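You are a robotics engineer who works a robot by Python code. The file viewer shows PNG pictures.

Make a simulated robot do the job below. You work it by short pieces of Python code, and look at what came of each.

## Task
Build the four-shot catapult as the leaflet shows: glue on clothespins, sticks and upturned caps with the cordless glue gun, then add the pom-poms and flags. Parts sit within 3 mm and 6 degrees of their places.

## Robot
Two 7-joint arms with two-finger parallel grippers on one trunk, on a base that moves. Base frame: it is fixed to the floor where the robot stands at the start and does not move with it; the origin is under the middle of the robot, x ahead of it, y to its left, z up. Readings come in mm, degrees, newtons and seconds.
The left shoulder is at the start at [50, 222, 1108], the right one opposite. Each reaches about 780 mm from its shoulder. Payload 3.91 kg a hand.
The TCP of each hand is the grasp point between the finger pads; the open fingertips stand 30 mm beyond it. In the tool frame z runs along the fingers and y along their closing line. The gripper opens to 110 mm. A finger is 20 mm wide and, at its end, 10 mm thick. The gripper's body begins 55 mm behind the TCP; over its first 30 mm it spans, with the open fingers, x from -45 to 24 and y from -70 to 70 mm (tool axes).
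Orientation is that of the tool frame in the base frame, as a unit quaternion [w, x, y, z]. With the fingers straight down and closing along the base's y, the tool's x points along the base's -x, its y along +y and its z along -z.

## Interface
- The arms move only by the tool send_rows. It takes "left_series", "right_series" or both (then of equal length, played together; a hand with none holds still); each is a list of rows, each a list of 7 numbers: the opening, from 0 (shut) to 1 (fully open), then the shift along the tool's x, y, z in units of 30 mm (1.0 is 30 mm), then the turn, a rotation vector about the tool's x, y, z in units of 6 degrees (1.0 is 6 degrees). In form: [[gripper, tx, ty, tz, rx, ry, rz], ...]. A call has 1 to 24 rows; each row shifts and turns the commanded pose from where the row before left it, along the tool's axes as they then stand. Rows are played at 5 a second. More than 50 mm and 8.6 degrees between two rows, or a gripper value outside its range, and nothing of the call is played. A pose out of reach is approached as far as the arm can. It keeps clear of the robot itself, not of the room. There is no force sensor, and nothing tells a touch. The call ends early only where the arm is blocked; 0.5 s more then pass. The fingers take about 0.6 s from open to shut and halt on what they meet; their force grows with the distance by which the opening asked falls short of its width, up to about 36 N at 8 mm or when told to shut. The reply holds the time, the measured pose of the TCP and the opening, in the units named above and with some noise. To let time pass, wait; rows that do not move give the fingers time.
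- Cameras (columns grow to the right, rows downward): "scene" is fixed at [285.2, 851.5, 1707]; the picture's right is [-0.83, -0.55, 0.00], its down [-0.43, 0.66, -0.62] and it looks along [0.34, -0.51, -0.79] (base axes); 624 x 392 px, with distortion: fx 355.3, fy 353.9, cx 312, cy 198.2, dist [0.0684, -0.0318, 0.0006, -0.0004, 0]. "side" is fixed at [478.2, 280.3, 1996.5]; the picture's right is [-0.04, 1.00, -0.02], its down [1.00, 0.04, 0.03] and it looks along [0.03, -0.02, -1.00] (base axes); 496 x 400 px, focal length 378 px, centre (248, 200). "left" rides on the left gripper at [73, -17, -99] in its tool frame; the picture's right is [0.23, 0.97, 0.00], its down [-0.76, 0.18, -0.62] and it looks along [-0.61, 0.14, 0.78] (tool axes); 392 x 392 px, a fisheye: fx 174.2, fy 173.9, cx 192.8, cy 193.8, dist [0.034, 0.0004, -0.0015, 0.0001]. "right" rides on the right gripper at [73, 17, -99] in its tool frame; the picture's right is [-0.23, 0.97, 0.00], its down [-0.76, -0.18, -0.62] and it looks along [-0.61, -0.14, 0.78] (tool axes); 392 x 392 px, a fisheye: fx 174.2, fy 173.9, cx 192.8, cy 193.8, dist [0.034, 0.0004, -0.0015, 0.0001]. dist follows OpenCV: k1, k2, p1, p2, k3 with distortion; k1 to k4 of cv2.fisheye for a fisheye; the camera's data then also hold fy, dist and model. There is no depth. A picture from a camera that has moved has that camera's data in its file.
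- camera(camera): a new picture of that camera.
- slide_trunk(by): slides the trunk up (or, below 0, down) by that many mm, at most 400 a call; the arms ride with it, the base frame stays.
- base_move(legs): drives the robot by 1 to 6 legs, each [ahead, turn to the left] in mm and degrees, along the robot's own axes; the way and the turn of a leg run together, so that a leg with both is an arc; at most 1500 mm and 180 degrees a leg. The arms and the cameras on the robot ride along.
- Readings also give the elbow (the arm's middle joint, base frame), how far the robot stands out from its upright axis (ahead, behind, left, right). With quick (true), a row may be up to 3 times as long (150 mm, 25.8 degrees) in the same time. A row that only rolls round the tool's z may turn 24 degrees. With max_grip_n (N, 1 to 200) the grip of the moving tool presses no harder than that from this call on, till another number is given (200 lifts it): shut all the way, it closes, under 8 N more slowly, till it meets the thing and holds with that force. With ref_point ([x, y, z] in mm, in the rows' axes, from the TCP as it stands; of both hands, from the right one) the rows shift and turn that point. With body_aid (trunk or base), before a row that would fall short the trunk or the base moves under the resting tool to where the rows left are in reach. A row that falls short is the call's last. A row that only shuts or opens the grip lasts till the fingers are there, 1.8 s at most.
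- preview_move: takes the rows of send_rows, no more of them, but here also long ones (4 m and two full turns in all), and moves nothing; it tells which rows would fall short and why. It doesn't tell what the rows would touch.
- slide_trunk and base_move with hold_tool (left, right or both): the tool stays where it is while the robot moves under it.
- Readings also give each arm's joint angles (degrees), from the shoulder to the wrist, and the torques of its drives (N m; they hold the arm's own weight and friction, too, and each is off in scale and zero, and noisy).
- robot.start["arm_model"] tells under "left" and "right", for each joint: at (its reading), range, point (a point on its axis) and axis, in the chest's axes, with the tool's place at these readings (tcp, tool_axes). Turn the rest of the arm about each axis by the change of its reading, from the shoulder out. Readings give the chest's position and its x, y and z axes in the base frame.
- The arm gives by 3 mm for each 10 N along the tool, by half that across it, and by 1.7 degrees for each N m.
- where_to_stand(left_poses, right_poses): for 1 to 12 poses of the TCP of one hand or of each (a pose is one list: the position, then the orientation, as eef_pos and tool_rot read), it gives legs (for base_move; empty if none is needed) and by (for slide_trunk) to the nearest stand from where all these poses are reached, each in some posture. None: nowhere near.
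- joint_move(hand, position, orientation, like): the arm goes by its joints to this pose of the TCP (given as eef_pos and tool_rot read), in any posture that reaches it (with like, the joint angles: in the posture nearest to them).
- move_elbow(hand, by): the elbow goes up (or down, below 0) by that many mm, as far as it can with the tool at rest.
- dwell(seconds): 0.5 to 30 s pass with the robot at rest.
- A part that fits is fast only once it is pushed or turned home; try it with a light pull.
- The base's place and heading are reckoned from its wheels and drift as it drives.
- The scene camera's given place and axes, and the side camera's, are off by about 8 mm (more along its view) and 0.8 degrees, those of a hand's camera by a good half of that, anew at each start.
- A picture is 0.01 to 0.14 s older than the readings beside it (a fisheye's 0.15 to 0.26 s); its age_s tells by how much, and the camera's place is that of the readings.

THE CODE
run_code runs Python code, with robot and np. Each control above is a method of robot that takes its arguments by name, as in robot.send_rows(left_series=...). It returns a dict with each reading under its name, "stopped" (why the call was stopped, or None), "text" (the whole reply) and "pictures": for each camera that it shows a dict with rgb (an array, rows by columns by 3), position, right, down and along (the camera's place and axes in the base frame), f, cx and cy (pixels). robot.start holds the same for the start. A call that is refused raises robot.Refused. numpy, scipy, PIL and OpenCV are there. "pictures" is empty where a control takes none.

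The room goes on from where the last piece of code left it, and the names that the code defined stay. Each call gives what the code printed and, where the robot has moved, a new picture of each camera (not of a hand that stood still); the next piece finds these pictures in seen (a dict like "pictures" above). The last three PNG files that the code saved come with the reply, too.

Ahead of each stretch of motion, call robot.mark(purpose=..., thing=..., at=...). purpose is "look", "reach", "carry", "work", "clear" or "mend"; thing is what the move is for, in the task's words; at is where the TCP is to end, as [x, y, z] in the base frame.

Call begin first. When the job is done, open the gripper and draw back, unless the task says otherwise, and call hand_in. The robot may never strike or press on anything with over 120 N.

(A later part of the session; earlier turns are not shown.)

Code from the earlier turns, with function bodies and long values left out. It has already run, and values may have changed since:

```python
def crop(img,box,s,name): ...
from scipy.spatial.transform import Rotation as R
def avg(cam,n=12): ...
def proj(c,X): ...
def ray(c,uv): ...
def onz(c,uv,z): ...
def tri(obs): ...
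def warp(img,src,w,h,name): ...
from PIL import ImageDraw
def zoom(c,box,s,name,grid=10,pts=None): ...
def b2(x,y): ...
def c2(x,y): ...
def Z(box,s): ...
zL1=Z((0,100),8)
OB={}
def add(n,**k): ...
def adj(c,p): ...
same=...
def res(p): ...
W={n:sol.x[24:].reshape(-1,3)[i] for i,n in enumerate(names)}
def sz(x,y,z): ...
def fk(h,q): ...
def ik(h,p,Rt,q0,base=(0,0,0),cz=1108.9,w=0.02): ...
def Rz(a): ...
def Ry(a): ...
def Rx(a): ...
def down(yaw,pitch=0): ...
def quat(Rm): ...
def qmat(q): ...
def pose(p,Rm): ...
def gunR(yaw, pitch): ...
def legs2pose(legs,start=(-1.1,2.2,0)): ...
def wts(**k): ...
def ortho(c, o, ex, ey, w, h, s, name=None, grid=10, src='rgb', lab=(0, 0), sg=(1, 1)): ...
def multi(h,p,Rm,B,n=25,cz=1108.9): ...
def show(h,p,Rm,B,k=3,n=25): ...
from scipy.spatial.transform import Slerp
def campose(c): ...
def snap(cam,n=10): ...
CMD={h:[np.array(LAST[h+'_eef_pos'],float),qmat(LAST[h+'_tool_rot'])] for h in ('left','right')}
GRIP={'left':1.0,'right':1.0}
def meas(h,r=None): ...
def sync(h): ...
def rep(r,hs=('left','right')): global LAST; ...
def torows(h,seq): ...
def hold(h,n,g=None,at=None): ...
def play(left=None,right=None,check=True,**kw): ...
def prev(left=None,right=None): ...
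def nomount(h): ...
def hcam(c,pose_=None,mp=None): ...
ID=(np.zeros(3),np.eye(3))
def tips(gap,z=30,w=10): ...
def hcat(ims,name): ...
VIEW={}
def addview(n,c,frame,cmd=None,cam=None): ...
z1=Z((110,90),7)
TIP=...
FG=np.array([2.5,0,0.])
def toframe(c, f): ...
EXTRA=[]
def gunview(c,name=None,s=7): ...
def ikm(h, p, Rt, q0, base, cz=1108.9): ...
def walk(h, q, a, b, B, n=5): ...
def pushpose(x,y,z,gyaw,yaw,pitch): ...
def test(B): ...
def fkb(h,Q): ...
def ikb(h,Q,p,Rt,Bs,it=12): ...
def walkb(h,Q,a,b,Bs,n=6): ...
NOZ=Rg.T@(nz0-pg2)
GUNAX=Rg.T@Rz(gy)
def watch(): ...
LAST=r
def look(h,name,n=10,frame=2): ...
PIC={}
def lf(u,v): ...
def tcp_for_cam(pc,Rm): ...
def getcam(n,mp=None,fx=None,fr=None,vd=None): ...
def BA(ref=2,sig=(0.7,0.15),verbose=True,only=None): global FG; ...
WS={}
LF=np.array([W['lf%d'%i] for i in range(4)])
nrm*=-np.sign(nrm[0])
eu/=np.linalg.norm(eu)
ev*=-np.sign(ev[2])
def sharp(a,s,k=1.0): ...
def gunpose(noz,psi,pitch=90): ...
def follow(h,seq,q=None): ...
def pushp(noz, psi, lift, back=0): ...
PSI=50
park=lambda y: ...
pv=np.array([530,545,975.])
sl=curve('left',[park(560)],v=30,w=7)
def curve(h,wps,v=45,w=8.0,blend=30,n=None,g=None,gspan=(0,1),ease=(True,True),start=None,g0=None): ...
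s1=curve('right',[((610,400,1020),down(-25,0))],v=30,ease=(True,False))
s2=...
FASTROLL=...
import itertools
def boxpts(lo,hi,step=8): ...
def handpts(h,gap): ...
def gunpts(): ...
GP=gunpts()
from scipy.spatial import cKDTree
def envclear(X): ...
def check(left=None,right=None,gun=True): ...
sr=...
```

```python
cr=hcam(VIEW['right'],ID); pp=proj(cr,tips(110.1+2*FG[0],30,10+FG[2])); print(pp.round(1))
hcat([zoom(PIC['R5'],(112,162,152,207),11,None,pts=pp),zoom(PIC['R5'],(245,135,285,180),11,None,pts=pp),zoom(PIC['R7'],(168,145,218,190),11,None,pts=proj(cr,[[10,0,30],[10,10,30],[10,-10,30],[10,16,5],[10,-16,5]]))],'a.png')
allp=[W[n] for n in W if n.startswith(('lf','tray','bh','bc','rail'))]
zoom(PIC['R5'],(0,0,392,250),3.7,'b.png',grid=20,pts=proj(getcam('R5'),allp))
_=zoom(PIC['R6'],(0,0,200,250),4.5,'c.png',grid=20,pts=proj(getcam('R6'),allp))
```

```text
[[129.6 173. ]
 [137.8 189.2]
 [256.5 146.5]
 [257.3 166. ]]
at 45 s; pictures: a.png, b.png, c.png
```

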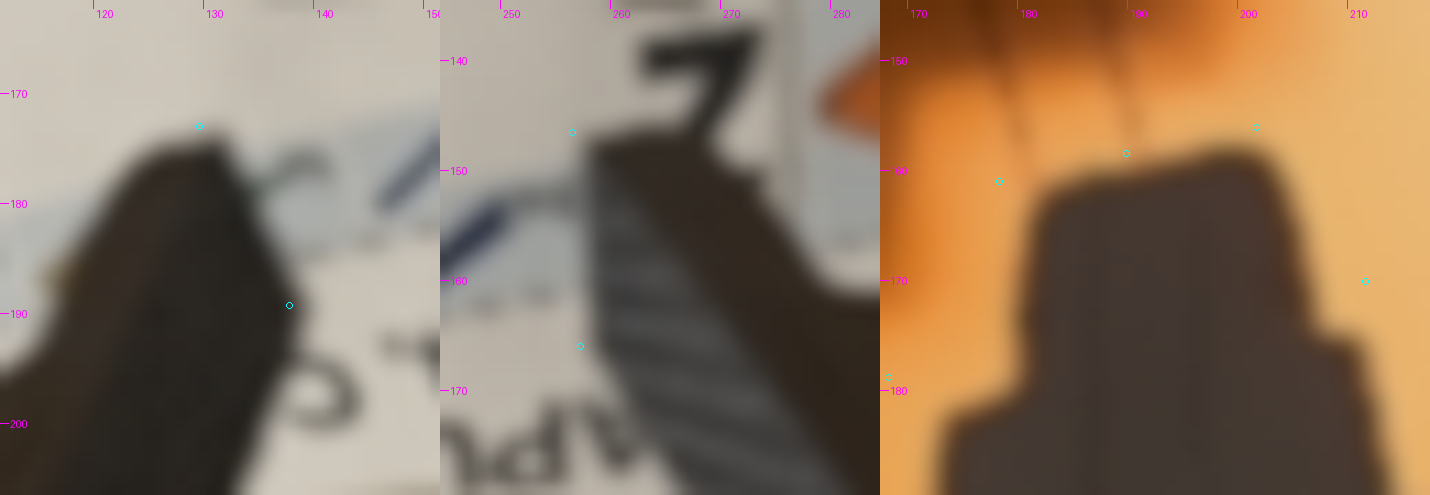

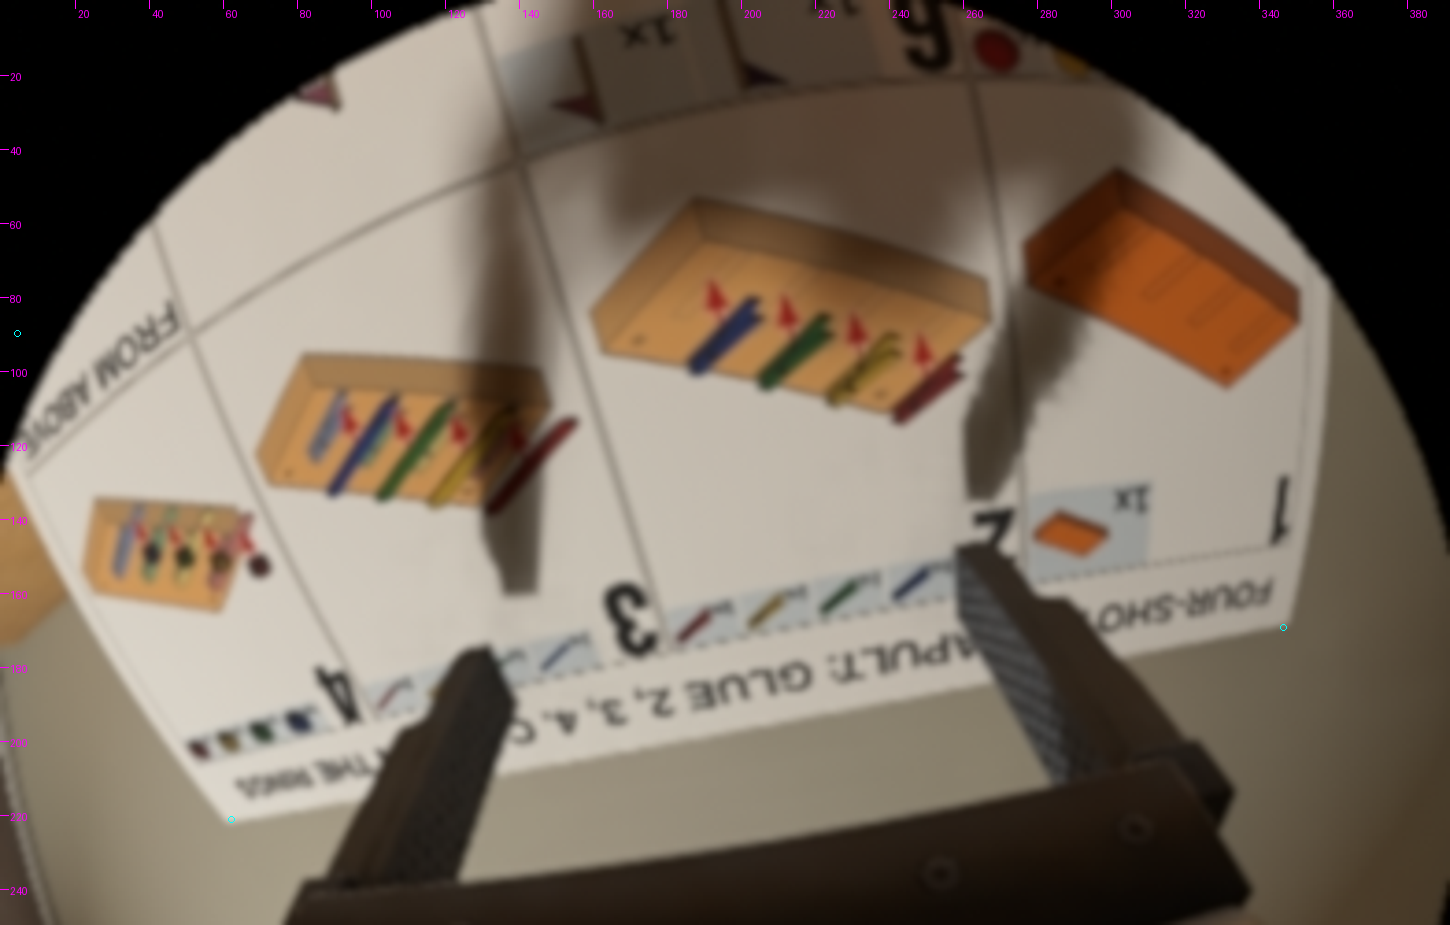

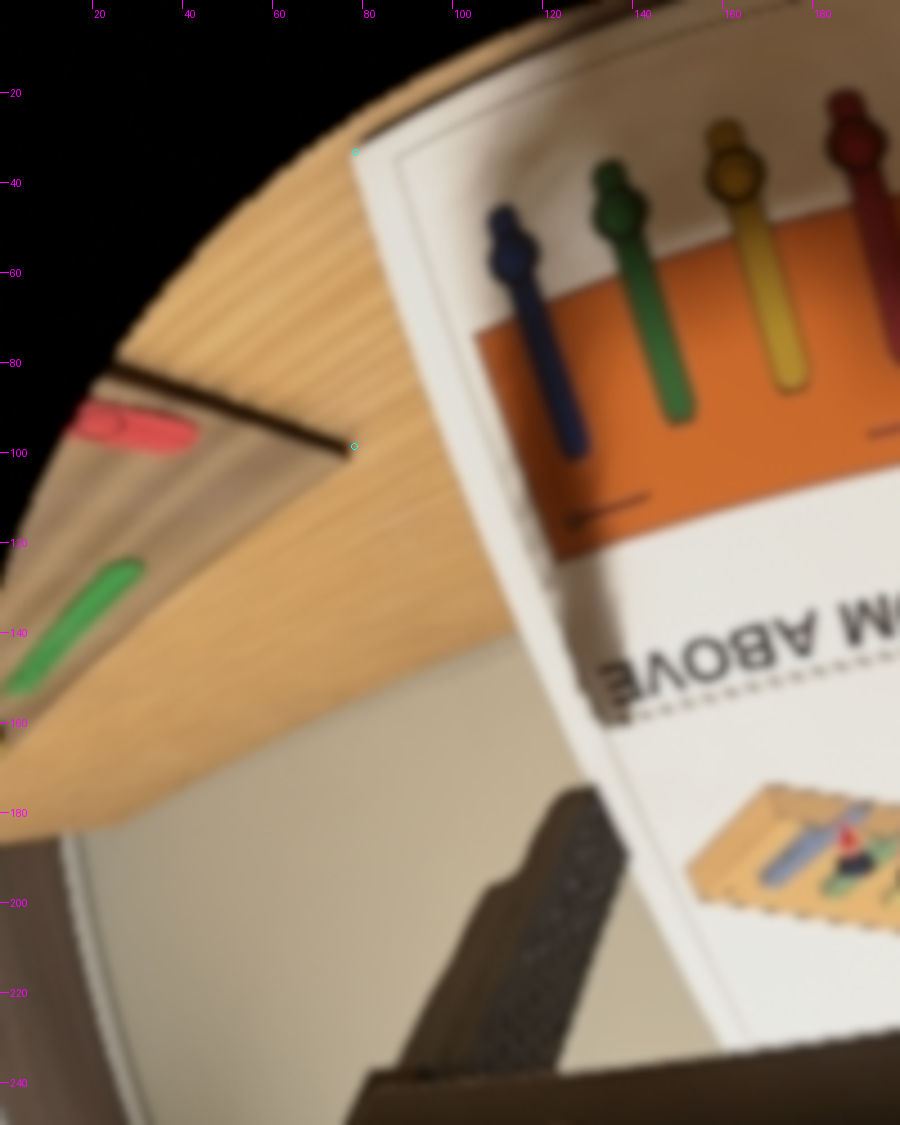

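```python
nan=float('nan')
TIP['right']=[(110.1,[(131.8,173.6),(139.5,189.5),(257.7,147.2),(258.8,166.6)]),(-3.3,[(192.1,160.0),(nan,nan),(nan,nan),(nan,nan)])]
z7=Z((40,30),4.5); z5=Z((0,0),3.7); z6=Z((0,0),4.5)
for n,a in {'bh_R':(899,306),'bh_L':(174,512),'bc_FR':(968,217),'bc_FL':(99,478),'bc_NL':(303,812),'bc_NR':(996,689),'lf3':(71,124),
  'o0a':(240,592),'o0b':(270,580),'o0c':(385,787),'o0d':(359,795),'o1a':(404,539),'o1b':(442,527),'o1c':(541,760),'o1d':(509,767),'o2a':(608,485),'o2b':(653,473),'o3a':(834,439),'o3b':(884,429),'o3c':(910,693),'o3d':(868,698)}.items(): add(n,R7=z7(*a))
add('lf0',R5=z5(1290,624)); add('lf1',R5=z5(229,823)); add('lf2',R6=z6(351,154)); add('tray FL',R6=z6(349,460))
add('g34',R5=z5(192,334),R6=(0,0)); OB.pop('g34')
for n,a in {'o0a':(335,704),'o0b':(305,737),'o1a':(487,532),'o1b':(451,567),'o2a':(623,366),'o2b':(590,401),'o3a':(748,212),'o3b':(719,244),'o3c':(962,404),'o3d':(991,372),'o0c':(564,942),'o0d':(592,901)}.items(): pass
def boardfit(P_):
    M={'bc_NR':(0,-125),'bc_NL':(0,125),'bc_FL':(140,125),'bc_FR':(140,-125),'bh_R':(120,-105),'bh_L':(120,105)}
    A=np.array([M[n] for n in M],float); B_=np.array([P_[n][:2] for n in M]); a=A-A.mean(0); b=B_-B_.mean(0)
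    th=np.arctan2((a[:,0]*b[:,1]-a[:,1]*b[:,0]).sum(),(a*b).sum()); Rm=Rz(np.degrees(th))[:2,:2]
    return B_.mean(0)-Rm@A.mean(0),np.degrees(th),(b-a@Rm.T).ravel()
EXTRA[:]=[lambda P_:boardfit(P_)[2]/0.3]
BA(only=['R4','R5','R6','R7','L11'])
bo,bth,e=boardfit(W); bz=W['bh_R'][2]; print(bo,bth,bz,WS['bh_R'],W['tray NL'])
def B2W(u,v,z=0): return np.r_[bo+Rz(bth)[:2,:2]@[u,v],bz+z]
def W2B(X): X=np.atleast_2d(X); return np.c_[(X[:,:2]-bo)@Rz(bth)[:2,:2],X[:,2]-bz]
for n in OB:
    if n[0]=='o': print(n,W2B(onz(getcam('R7'),OB[n]['R7'],bz)).round(1))
```

```text
R4 11 rms 0.22 [-0.1  0.3  0.2  0.   0.  -0. ] []
L11 17 rms 0.27 [ 0.1 -0.2  0.1  0.  -0.  -0. ] []
R5 2 rms 0.14 [ 0.3 -0.4  0.3  0.1 -0.  -0.1] []
R6 2 rms 0.43 [-0.1  0.4 -0.8  0.2  0.1  0. ] []
R7 7 rms 0.30 [-0.1 -0.1 -0.7  0.  -0.   0.2] []
tips [ 0.3  0.1  0.1 -0.  -0.4  0.   0.1 -0.7 -0.1 -0.1 -0.1  0.2 -0.   0.1 -0.1  0.5 -0.5  0.2 -0.1  0.4  0.3  0.1 -0.2 -0.1  0.  -0.4  0.   0.   0.   0.   0.   0. ]
MP {'left': array([-1.62,  2.93,  2.01,  0.25, -0.43, -0.11]), 'right': array([ 1.95, -1.43, -0.75, -0.26, -0.12,  0.14])} sd right [0.52 0.46 0.6  0.13 0.13 0.12] 
FG [ 1.43  0.15 -0.51] FR {0: array([-12.88,  12.07,   1.49]), 1: array([-11.92,  17.26,   1.35]), 2: array([0., 0., 0.])}
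[451.89773931 590.74150777] -1.0048253144703527 877.5583213309487 [0.61489657 0.59509174 0.78314386] [426.83864344 169.61332073 846.98613446]
o0a [[89.2 96.4  0. ]]
o0b [[89.7 83.9  0. ]]
o0c [[ 4.6 84.7  0. ]]
o0d [[ 3.2 96.7  0. ]]
o1a [[89.2 36.4  0. ]]
o1b [[89.4 24.2  0. ]]
o1c [[ 3.6 24.8  0. ]]
o1d [[ 3.2 36.5  0. ]]
o2a [[ 88.9 -23.7   0. ]]
o2b [[ 89.2 -35.9   0. ]]
o3a [[ 88.4 -83.5   0. ]]
o3b [[ 88.8 -96.8   0. ]]
o3c [[  3.1 -96.7   0. ]]
o3d [[  4.1 -83.2   0. ]]
at 45 s; pictures: none, as the robot has not moved
```

```python
LANE={'r':90.2,'y':30.2,'g':-29.9,'b':-90}
noz=B2W(48,LANE['g'],9)
pp_,Rp=pushp(noz,PSI,-7,back=40)
sl=curve('left',[gunpose(noz+[-60,35,70],PSI),gunpose(noz+[0,0,40],PSI),gunpose(noz,PSI)],v=[25,22,14])
sr=curve('right',[(pp_-50*Rp[:,2]+[0,0,15],Rp),(pp_,None)],v=[30,18],w=8.3)
sl=hold('left',2)+sl
check(sl,sr); prev(left=sl,right=sr)
# the press itself, previewed from the end of that path
s2=curve('right',[pushp(noz,PSI,-5)],v=15,start=sr[-1]); s3=curve('right',[pushp(noz,PSI,9)],v=5,start=s2[-1])
check([sl[-1]],s2+s3); prev(left=sl,right=sr+s2+s3)
```

```text
15 rows {'l leaflet': (197, 14), 'l below': (11, 14), 'l wall': (170, 1), 'r leaflet': (103, 8), 'r below': (71, 0), 'r wall': (392, 0), 'hands': (20, 14)}
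every row is in reach
8 rows {'l leaflet': (197, 7), 'l below': (11, 7), 'l wall': (280, 7), 'r leaflet': (112, 0), 'r below': (52, 3), 'r wall': (462, 3), 'hands': (7, 7)}
every row is in reach
at 45 s; pictures: scene, side
```

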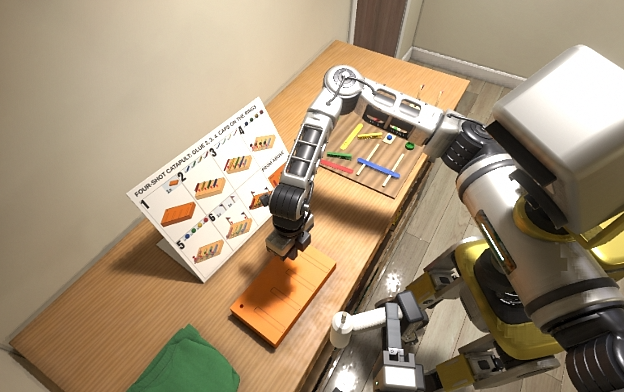

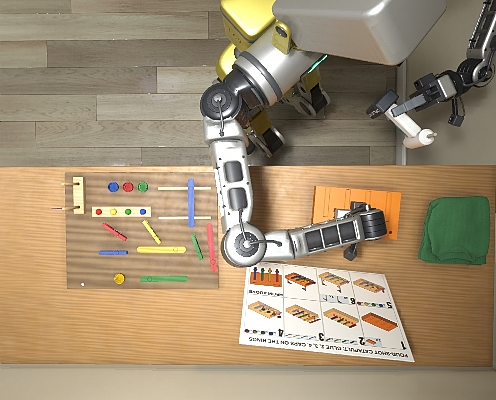

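```python
robot.mark(purpose='reach',thing='glue gun nozzle to the green clothespin outline, fingertip to the trigger',at=[float(a) for a in pp_])
play(left=sl,right=sr)
look('right','R8',16); addview('R8',PIC['R8'],2); look('left','L13',10); SC4=snap('scene',6); SD4=snap('side',6)
def gunW(a,c,b,pose_=None):  # gun coordinates (along barrel, to its left, up) to world
    p,Rm=pose_ or CMD['left']; return p+Rm@(NOZ+GUNAX@np.array([a,c,b],float))
gp=[gunW(0,0,0),gunW(-70.3,-5,-64),gunW(-77.5,-5,-64),gunW(-70.3,-5,-19),gunW(-181,0,0),B2W(48,LANE['g'],0)]
zoom(PIC['R8'],(60,20,340,250),5,'a.png',pts=proj(getcam('R8'),gp+[W[n] for n in W if n.startswith(('bh','bc'))]))
zoom(PIC['L13'],(0,0,300,240),4.5,'b.png',grid=20,pts=proj(hcam(PIC['L13']),gp+[W[n] for n in W if n.startswith(('bh','bc'))]))
_=zoom(SC4,(250,190,390,320),8,'c.png',pts=proj(getcam('scene'),gp))
```

```text
t=48.5
 left p=[436.1 505.4 994.7] err=[-0.   0.3 -0.4] rot=[-0.1 -0.2 -0.2] gap=31.6 q=[  78   23 -109   94   19   37  -39]
 right p=[508.2 478.8 975.4] err=[-0.4 -0.3  0.6] rot=[ 0.   0.1 -0.1] gap=0.2 q=[  86   70 -102  108  -39   54   97]
at 49 s; pictures: scene, right, left, side, a.png, b.png, c.png
```

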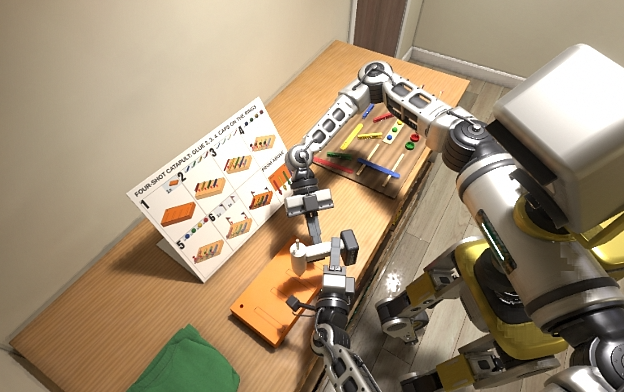

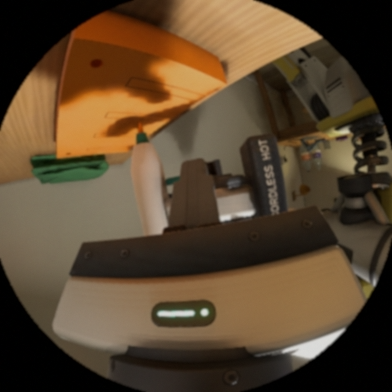

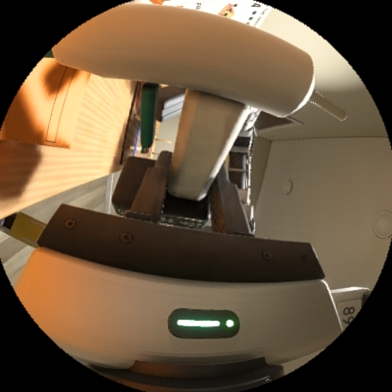

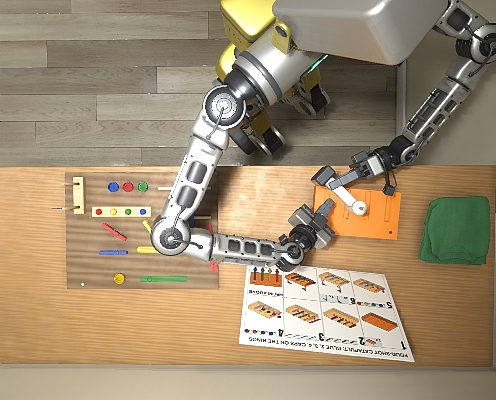

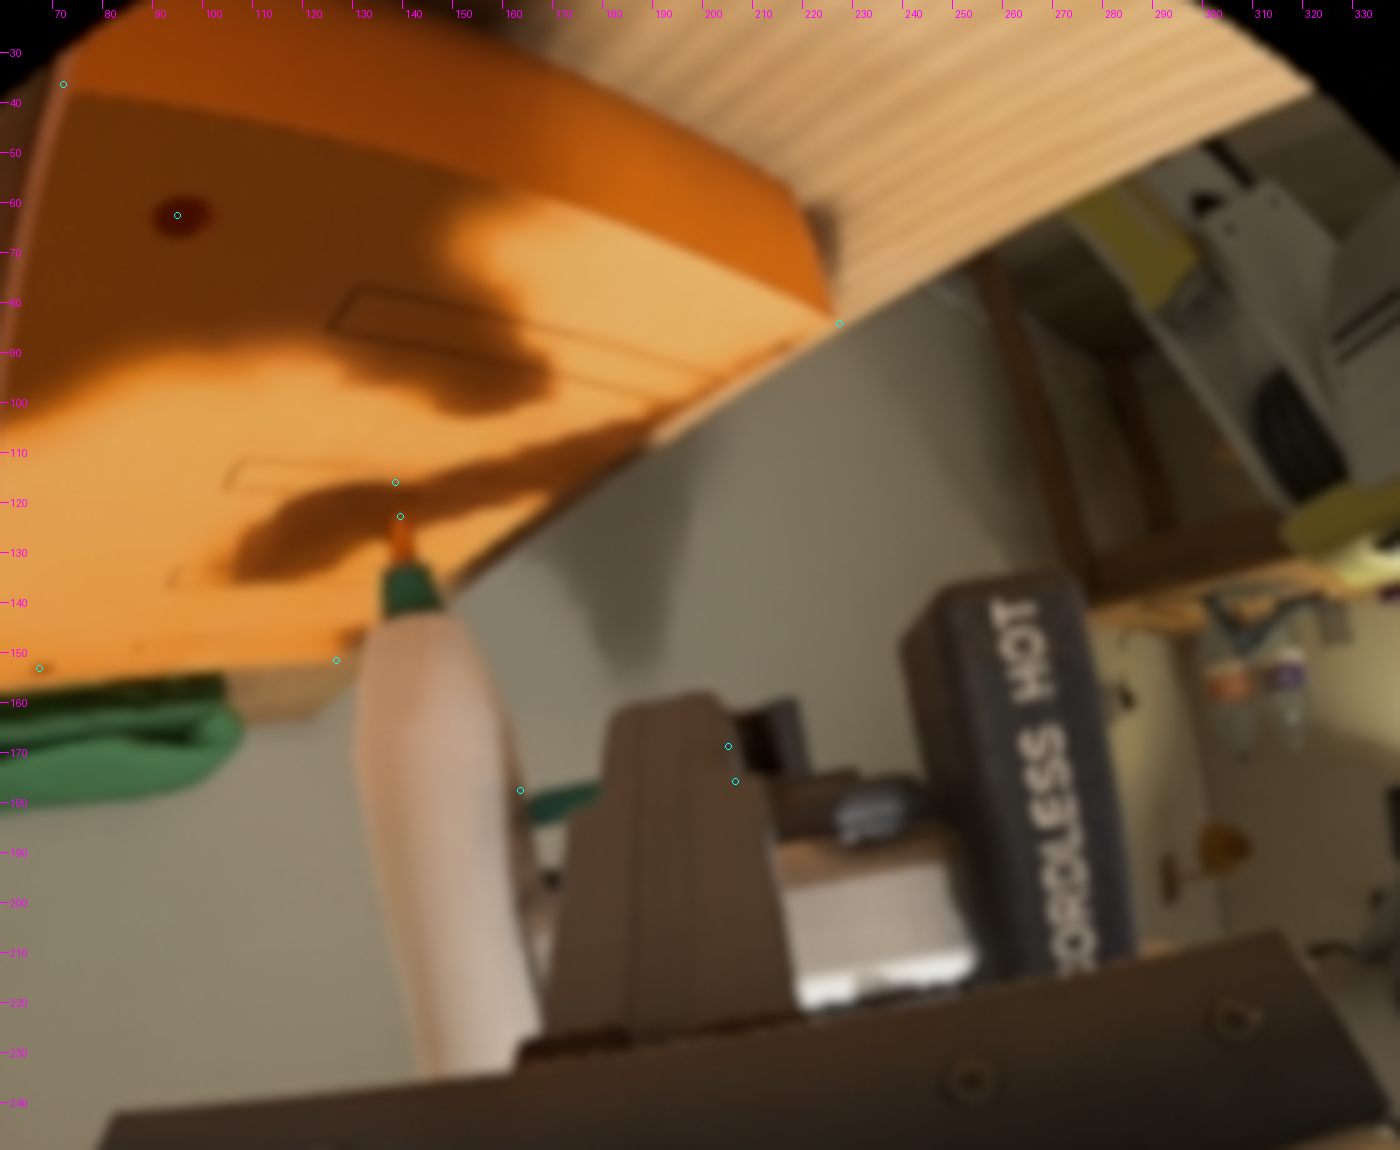

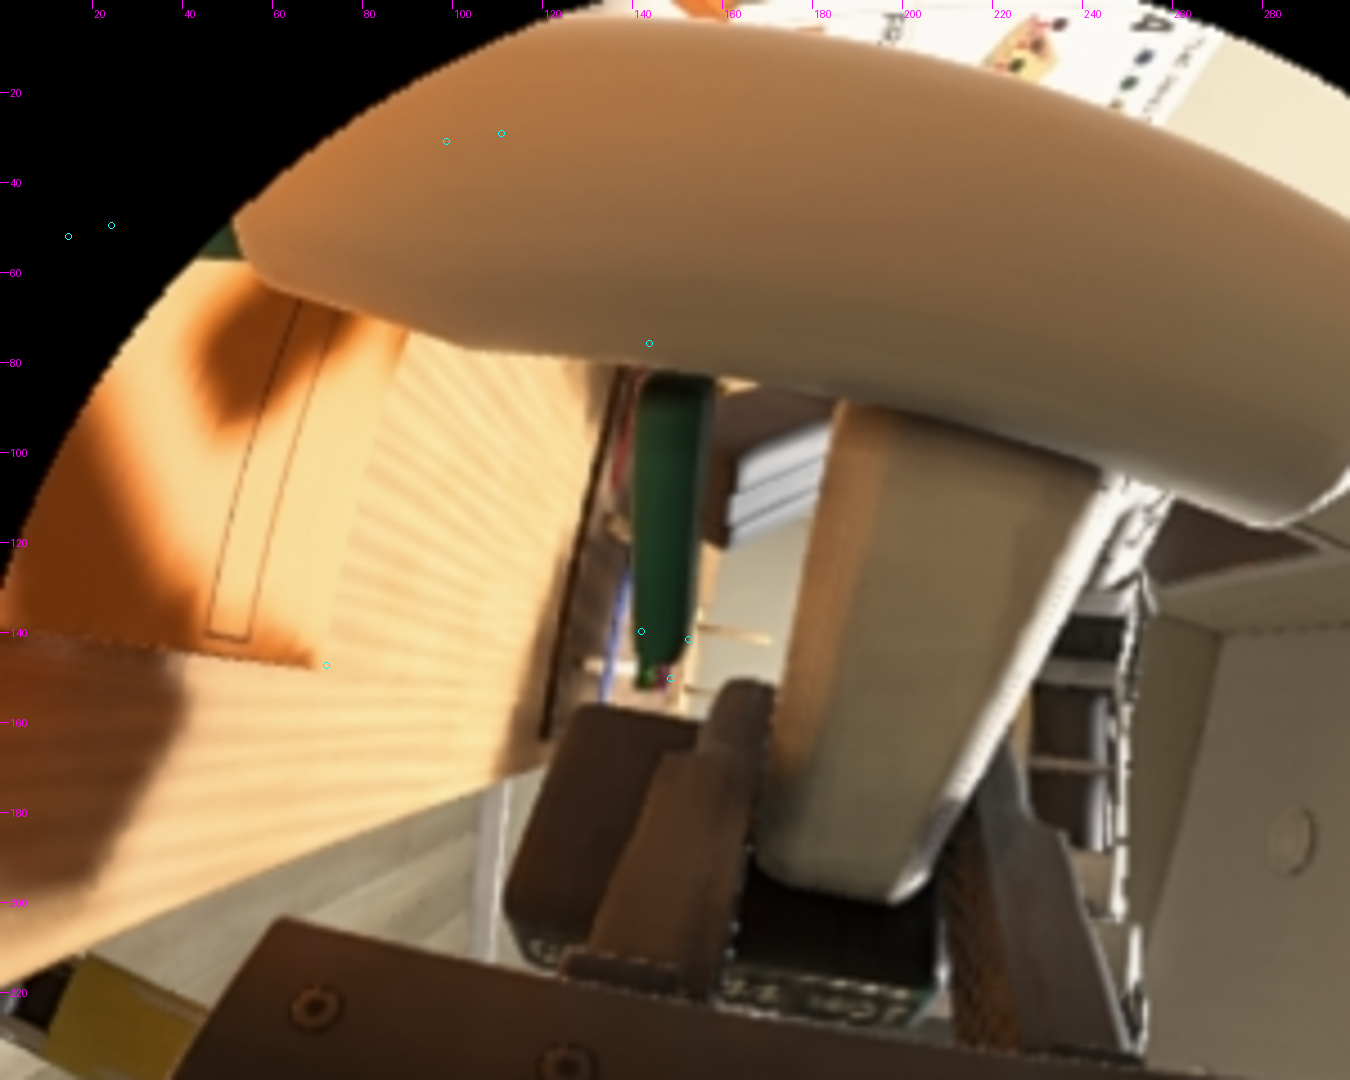

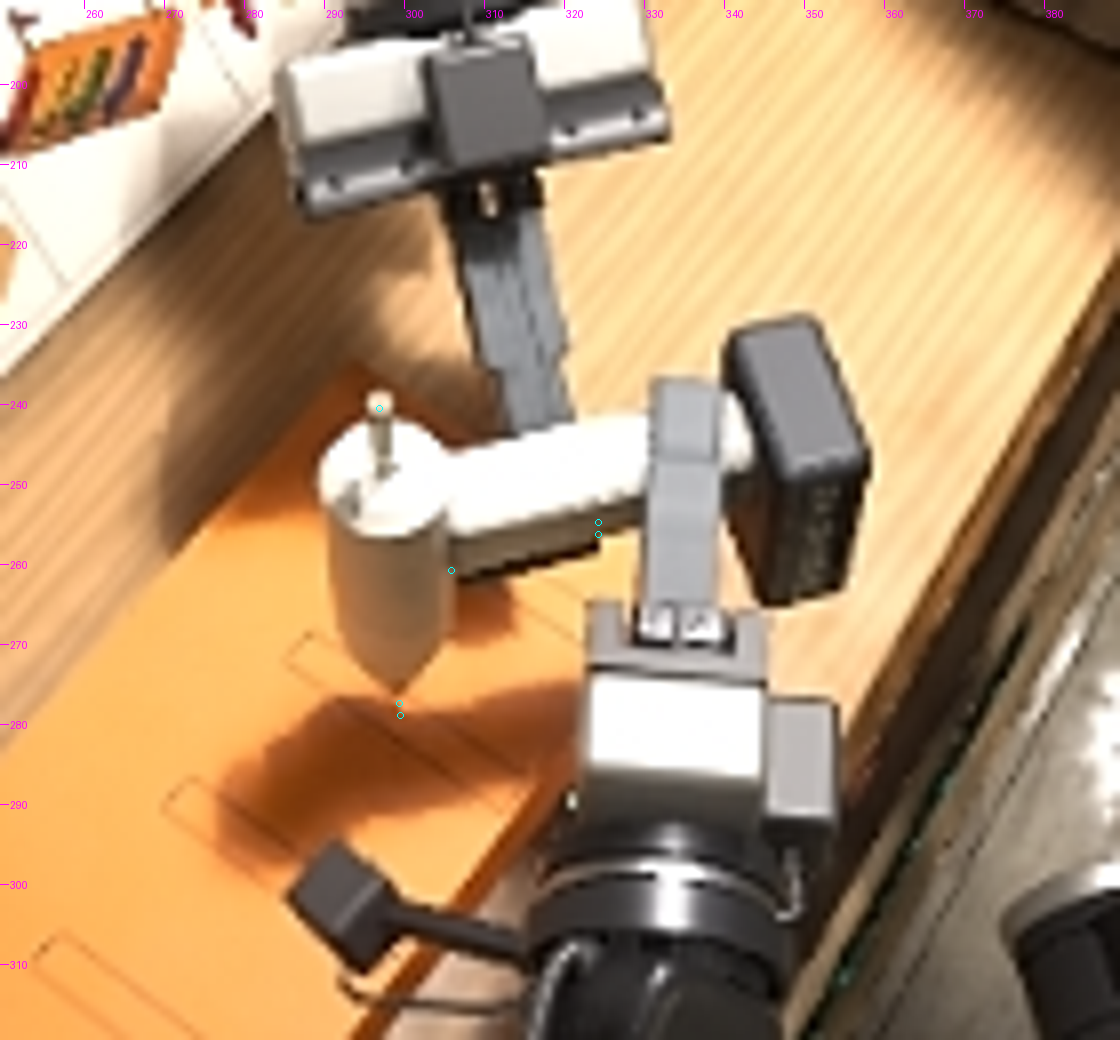

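```python
z8=Z((60,20),5)
for n,a in {'bh_R':(181,217),'bc_FR':(68,91),'bc_NR':(838,324),'o3a':(325,331),'o3b':(357,285),'bh_L':(41,668),'o2a':(224,488),'o2b':(242,461)}.items(): add(n,R8=z8(*a))
BA(only=['R7','R8'])
bo,bth,e=boardfit(W); bz=W['bh_R'][2]; print(bo,bth,bz)
X,e=tri([(getcam('R8'),np.array(z8(400,516))),(getcam('scene'),np.array(Z((250,190),8)(398,697)))]); print('nozzle seen',X.round(1),e,'model',gunW(0,0,0).round(1),W2B(X).round(1))
noz=B2W(48,LANE['g'],4)
sl=curve('left',[gunpose(noz,PSI)],v=3)
s2=curve('right',[pushp(noz,PSI,-5)],v=15); s3=curve('right',[pushp(noz,PSI,9)],v=5,start=s2[-1])
robot.mark(purpose='work',thing='glue gun trigger: glue for the green clothespin',at=[float(a) for a in s3[-1][0]])
play(left=sl,right=s2+s3); TG=LAST['time']
look('right','R9',6); look('left','L14',4)
hcat([zoom(PIC['R9'],(90,80,270,240),4.5,None),zoom(PIC['L14'],(60,40,240,220),4,None)],'a.png')
```

```text
R7 11 rms 0.27 [-0.4  0.  -0.9  0.1 -0.   0.2] []
R8 8 rms 0.14 [ 0.3 -0.3  0.2 -0.   0.  -0. ] []
tips [ 0.3  0.1  0.1 -0.  -0.4  0.   0.1 -0.7 -0.1 -0.1 -0.1  0.2 -0.   0.1 -0.1  0.5 -0.5  0.2 -0.1  0.4  0.2  0.1 -0.2 -0.1 -0.  -0.4  0.   0.   0.   0.   0.   0. ]
MP {'left': array([-1.57,  2.91,  1.84,  0.25, -0.42, -0.11]), 'right': array([ 2.04, -1.39, -0.99, -0.26, -0.12,  0.15])} sd right [0.47 0.43 0.49 0.12 0.12 0.11] 
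FG [ 1.48  0.07 -0.51] FR {0: array([-13.12,  12.17,   1.48]), 1: array([-12.16,  17.14,   1.34]), 2: array([0., 0., 0.])}
[451.71087988 590.99175528] -1.0195787407164332 877.5405755451742
nozzle seen [500.4 558.9 887.2] [array([-0.16,  0.05]), array([0.06, 0.03])] model [499.4 560.  886.6] [[ 49.3 -31.2   9.7]]
t=50.4
 left p=[436.1 506.  990.5] err=[0.2 0.7 0.5] rot=[ 0.  -0.4 -0.1] gap=31.6 q=[  77   22 -109   93   19   38  -39]
 right p=[483.7 499.1 962.2] err=[ 0.4 -1.3 -0.7] rot=[-0.2  0.1 -0.1] gap=0.2 q=[  86   66 -105  110  -40   47   99]
at 50 s; pictures: scene, right, left, side, a.png
```

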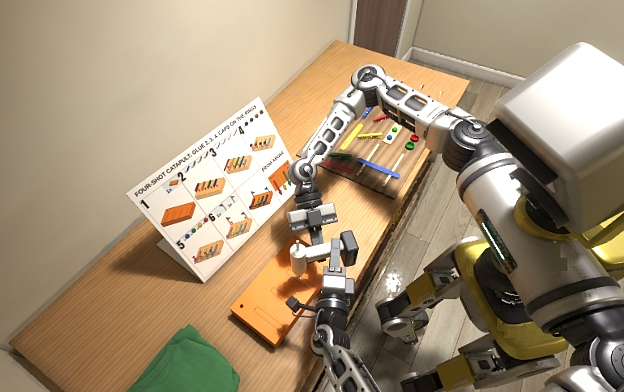

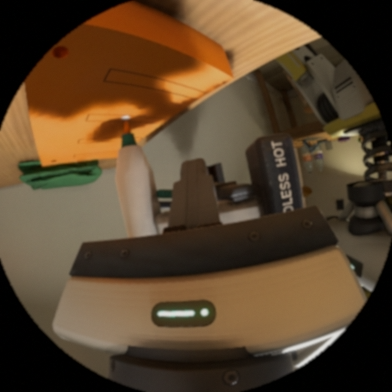

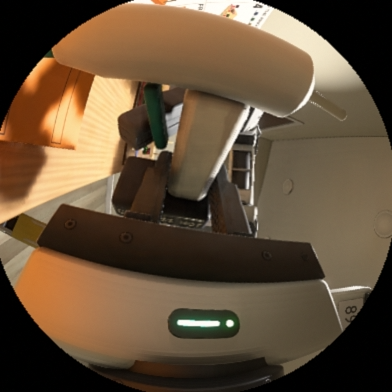

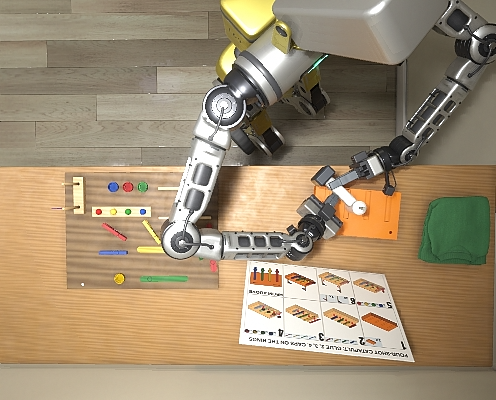

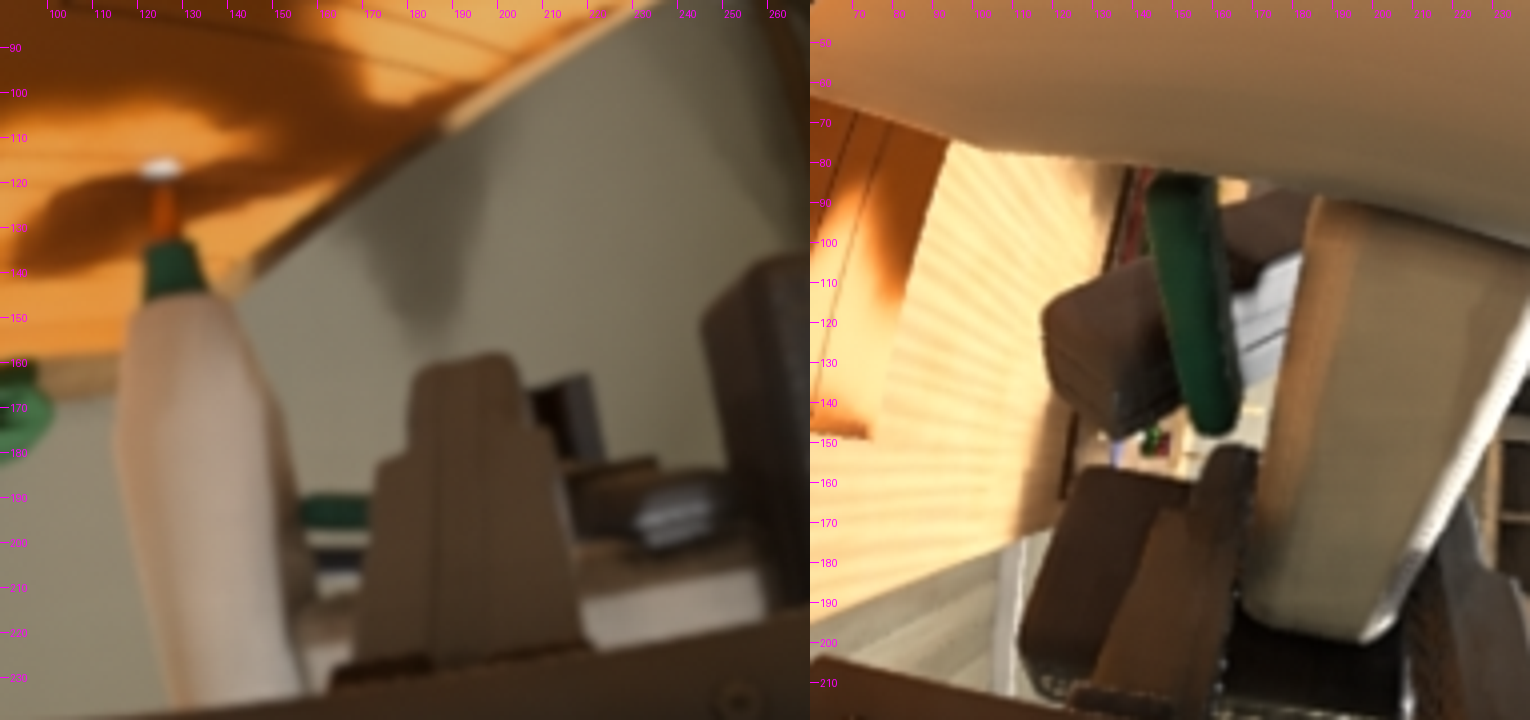

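```python
ZT=W['tray NL'][2]; SDc=getcam('side')
def sz(x,y,z): return onz(SDc,c2(x,y),z)[0]
PIN={}
for k,(a,b) in {'r':((599,559),(436,452)),'y':((838,585),(722,428)),'g':((1130,700),(1068,517)),'b':((612,650),(412,652))}.items():
    A,B_=sz(*a,ZT+11),sz(*b,ZT+18); d=A-B_; PIN[k]=[(A+B_)[:2]/2,np.degrees(np.arctan2(d[1],d[0]))]; print(k,PIN[k],np.linalg.norm(d[:2]))
def leave(noz,lane,target,Rt,gap,via=None):
    p,Rm=CMD['right']
    sr=curve('right',[(p-42*Rm[:,2]+[0,0,-3],None)]+(via or [])+[(target+[0,0,25],Rt),(target,None)],v=[22]+[48]*(1+len(via or []))+[25],w=8.4,g=gap/110,gspan=(.35,.7),blend=22)
    sl=hold('left',2)+curve('left',[gunpose(noz+[0,0,45],PSI),gunpose(noz+[-70,45,80],PSI),park(lane)],v=[18,30,30])
    return sl,sr
tg=np.r_[PIN['g'][0],ZT+33+40]; Rg_=down(PIN['g'][1]-180)
sl,sr=leave(noz,560,tg,Rg_,32); check(sl,sr)
robot.mark(purpose='reach',thing='green clothespin',at=[float(a) for a in tg-[0,0,40]])
play(left=sl,right=sr)
look('right','R10',12); addview('R10',PIC['R10'],2)
def topview(c,cen,yaw,z,w=130,h=90,s=8,name=None,grid=10,pts=None):
    ex=Rz(yaw)[:,0]; ey=-Rz(yaw)[:,1]; o=np.r_[cen[:2],z]-ex*w/2-ey*h/2
    im=ortho(c,o,ex,ey,w,h,s,None,grid=grid,src='f32',lab=(-w/2,h/2),sg=(1,-1)); d=ImageDraw.Draw(im)
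    d.line([(w*s/2-10,h*s/2),(w*s/2+10,h*s/2)],fill=(0,255,255)); d.line([(w*s/2,h*s/2-10),(w*s/2,h*s/2+10)],fill=(0,255,255))
    if name: im.save(name)
    return im
zoom(PIC['R10'],(0,0,392,250),3.7,'a.png',grid=20,pts=proj(getcam('R10'),[W[n] for n in W if n.startswith(('tray','rail')) or n.endswith(('pom','cap'))]))
_=topview(getcam('R10'),tg,PIN['g'][1],ZT+12,120,60,11,'b.png')
```

```text
r [array([ 627.16554745, -132.85762333]), np.float64(58.623722155474475)] 82.71535241874412
y [array([620.38899821, -18.68391567]), np.float64(38.22680369843708)] 83.95022015927113
g [array([655.8699021 , 121.92282465]), np.float64(20.96246931564512)] 84.57322951904347
b [array([ 690.68308745, -132.29971417]), np.float64(93.4411665964749)] 84.8692327382161
14 rows {'l leaflet': (195, 0), 'l below': (6, 1), 'l wall': (170, 13), 'r leaflet': (55, 7), 'r below': (45, 13), 'r wall': (468, 0), 'hands': (7, 0)}
t=53.6
 left p=[ 262.1  614.9 1097.6] err=[ 0.3 -0.2 -0.9] rot=[-0.2 -0.2 -0.2] gap=31.6 q=[ 101   64 -118  120    9   53  -23]
 right p=[656.5 120.4 918. ] err=[ 0.6 -1.5 -2. ] rot=[-0.2 -0.   0.1] gap=32.0 q=[  94  113 -104  109  -95   81   22]
at 54 s; pictures: scene, right, left, side, a.png, b.png
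```

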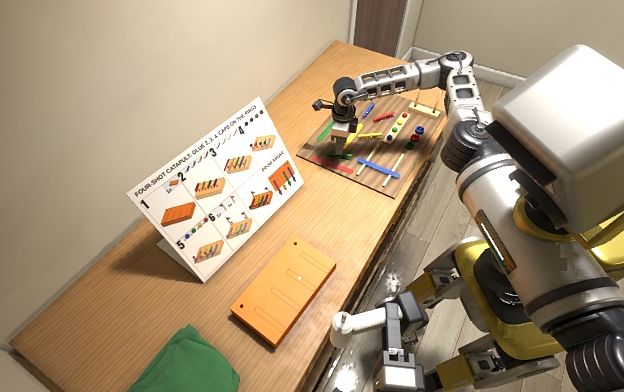

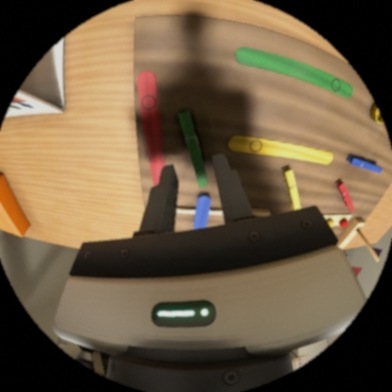

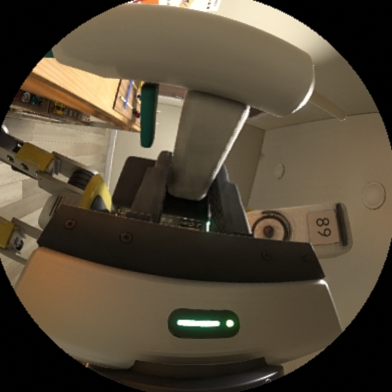

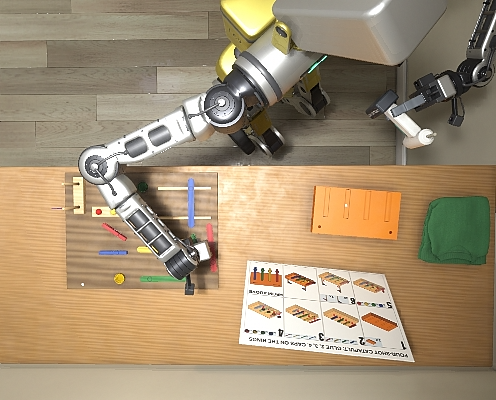

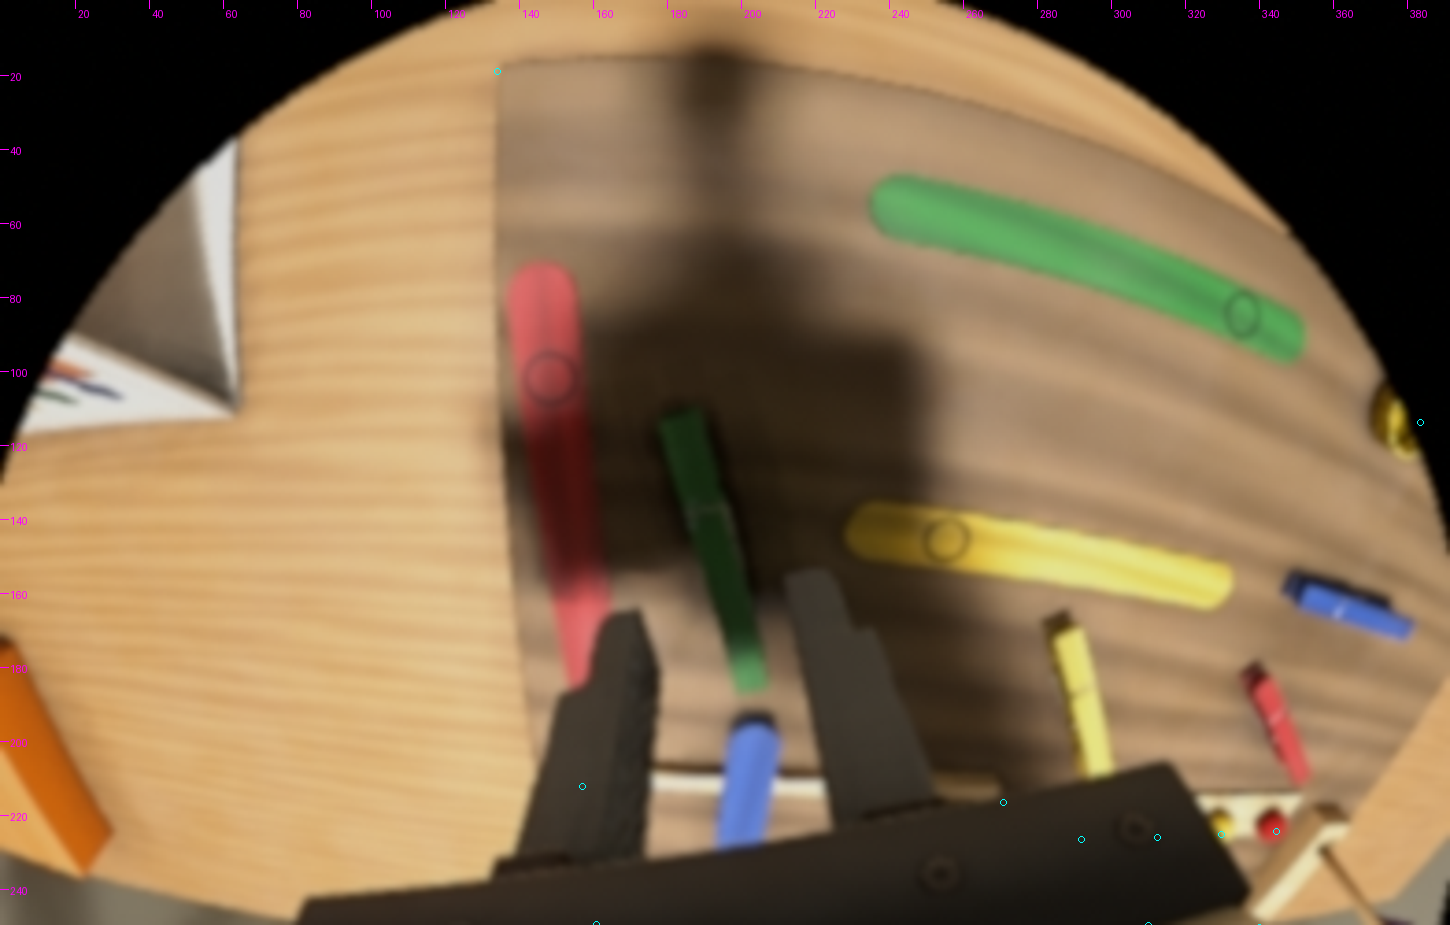

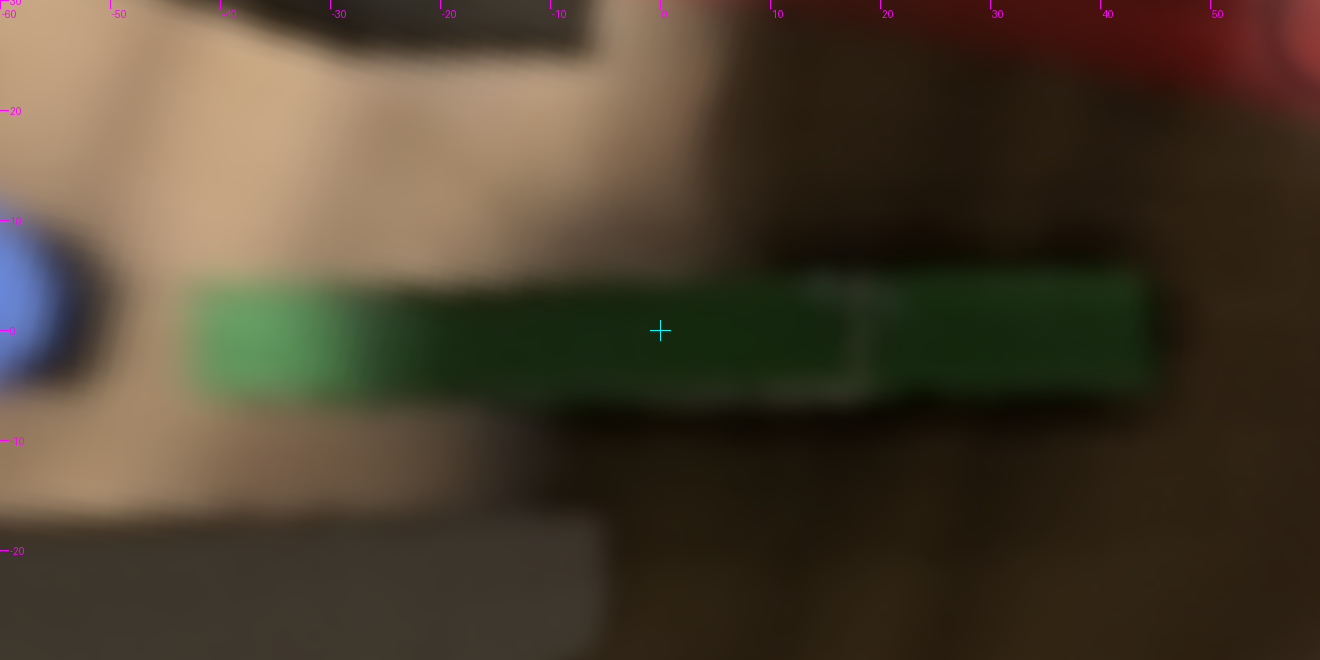

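```python
add('ring_r',R10=z5(551,379),side=c2(1211,713),R6=z6(104,424)); add('ring_g',R10=z5(1242,314),side=c2(767,832),scene=b2(342,535)); add('ring_y',R10=z5(946,541),side=c2(949,627),scene=b2(425,690))
add('tray FL',R10=z5(497,67)); add('rpom',R10=z5(1273,827)); add('lf2',R10=z5(238,415)); add('hole_pu',R10=z5(1323,848)); add('bb_NR',R10=z5(113,832)); add('bc_NR',R10=z5(86,878))
add('gp_jaw',R10=z5(679,413),side=c2(1130,700),scene=b2(296,756),L1=z1(238,530),left=zL1(1076,826)); add('gp_tail',R10=z5(752,690),side=c2(1068,517),scene=b2(468,776),L1=z1(459,583),left=zL1(1005,675))
same.append(['ring_r','ring_g','ring_y'])
EXTRA.append(lambda P_:(P_['ring_r'][2]-P_['tray NL'][2]-2)/0.4)
BA(only=['R7','R8','R10','side','scene','L1','left','R6'])
bo,bth,e=boardfit(W); bz=W['bh_R'][2]; ZT=W['tray NL'][2]; print(bo,bth,bz,ZT)
for n in ['ring_r','ring_g','ring_y','gp_jaw','gp_tail','bb_NR']: print(n,W[n].round(1),WS[n].round(1))
print(np.linalg.norm(W['gp_jaw']-W['gp_tail']),(W['gp_jaw']+W['gp_tail'])/2)
```

```text
scene 35 rms 0.28  []
side 40 rms 0.24  []
left 28 rms 0.23 [ 0.3 -0.   0.  -0.  -0.1 -0.1] []
L1 18 rms 0.26 [-0.5 -0.2 -0.2 -0.   0.1  0. ] []
R6 3 rms 0.36 [-0.4  0.6 -0.9  0.2  0.1 -0. ] []
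R7 11 rms 0.29 [-0.2  0.2 -1.1  0.1 -0.   0.2] [('bc_NR', array([-0.3, -1. ]))]
R8 8 rms 0.13 [ 0.3 -0.1  0.2 -0.  -0.  -0. ] []
R10 11 rms 0.28 [-0.3 -0.6  1.3 -0.1  0.1  0.1] []
tips [ 0.2  0.  -0.  -0.1 -0.3  0.   0.1 -0.7 -0.1 -0.1 -0.2  0.2  0.1  0.1  0.   0.5 -0.4  0.1  0.   0.3  0.1  0.1 -0.4 -0.2  0.  -0.4  0.   0.   0.   0.   0.   0. ]
MP {'left': array([-1.64,  3.01,  1.84,  0.28, -0.44, -0.11]), 'right': array([ 2.35, -1.61, -1.41, -0.32, -0.19,  0.08])} sd right [0.44 0.39 0.45 0.1  0.11 0.1 ] 
FG [ 1.47 -0.09 -0.51] FR {0: array([-12.52,  12.31,   1.53]), 1: array([-11.39,  17.41,   1.45]), 2: array([0., 0., 0.])}
[451.88188664 590.99974802] -0.9345157063651152 877.5831953442123 847.6032124888411
ring_r [701.7 171.7 849.8] [0.6 0.7 0.8]
ring_g [767.1 -18.7 849.9] [0.8 1.1 0.8]
ring_y [671.2  55.8 850. ] [0.8 0.8 0.8]
gp_jaw [697.  137.2 858.3] [0.6 0.7 1. ]
gp_tail [619.6 106.4 865.3] [0.7 0.7 0.9]
bb_NR [450.7 466.1 841.5] [0.7 0.8 1. ]
83.5592232605419 [658.28883318 121.81205148 861.78673214]
at 54 s; pictures: none, as the robot has not moved
```

```python
cg=(W['gp_jaw']+W['gp_tail'])/2; PIN['g']=[cg[:2]+[.3,.6],21.7]
def pick(p,Rm,v=14,**kw):
    s=curve('right',[(p,Rm)],v=v); s+=hold('right',1,0,at=s[-1][:2]); return play(right=s,**kw)
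def carry(target,Rt,up=55,zc=None,via=None):
    p,Rm=CMD['right']; zc=zc or max(p[2]+up,target[2]+35)
    return curve('right',[(np.r_[p[:2],zc],None)]+(via or [])+[(np.r_[target[:2],zc],Rt),(target,None)],v=[25]+[48]*(1+len(via or []))+[18],w=8.4,blend=25)
pk=np.r_[PIN['g'][0],880.0]
robot.mark(purpose='reach',thing='green clothespin',at=[float(a) for a in pk])
pick(pk,down(PIN['g'][1]-180)); look('right','Rg_pick',6)
pl=B2W(46.2,LANE['g'],34); Rpl=down(bth-180)
robot.mark(purpose='carry',thing='green clothespin',at=[float(a) for a in pl])
s=carry(pl+[0,0,12],Rpl,zc=960); check(None,s); play(right=s)
c=look('right','Rg_hov',10)
hcat([zoom(PIC['Rg_pick'],(130,60,260,230),5,None),zoom(c,(130,60,260,230),5,None)],'a.png')
_=topview(hcam(c),pl,bth,bz,130,150,7,'b.png')
_=topview(hcam(c),pl,bth,bz+12+11,120,50,11,'c.png')
```

```text
t=54.9
 right p=[658.  120.8 889.9] err=[-0.6 -1.6  9.9] rot=[-0.2 -0.6  0.1] gap=0.2 q=[  92  111 -109  107  -96   73   21]
16 rows {'l leaflet': (401, 0), 'l below': (990, 0), 'l wall': (170, 15), 'r leaflet': (79, 5), 'r below': (17, 0), 'r wall': (372, 15), 'hands': (111, 13)}
t=58.5
 right p=[496.7 559.2 924.2] err=[-0.9 -1.2  0.6] rot=[0.  0.1 0.1] gap=0.2 q=[  90   34 -100  101  -92   80  113]
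at 59 s; pictures: scene, right, side, a.png, b.png, c.png
```

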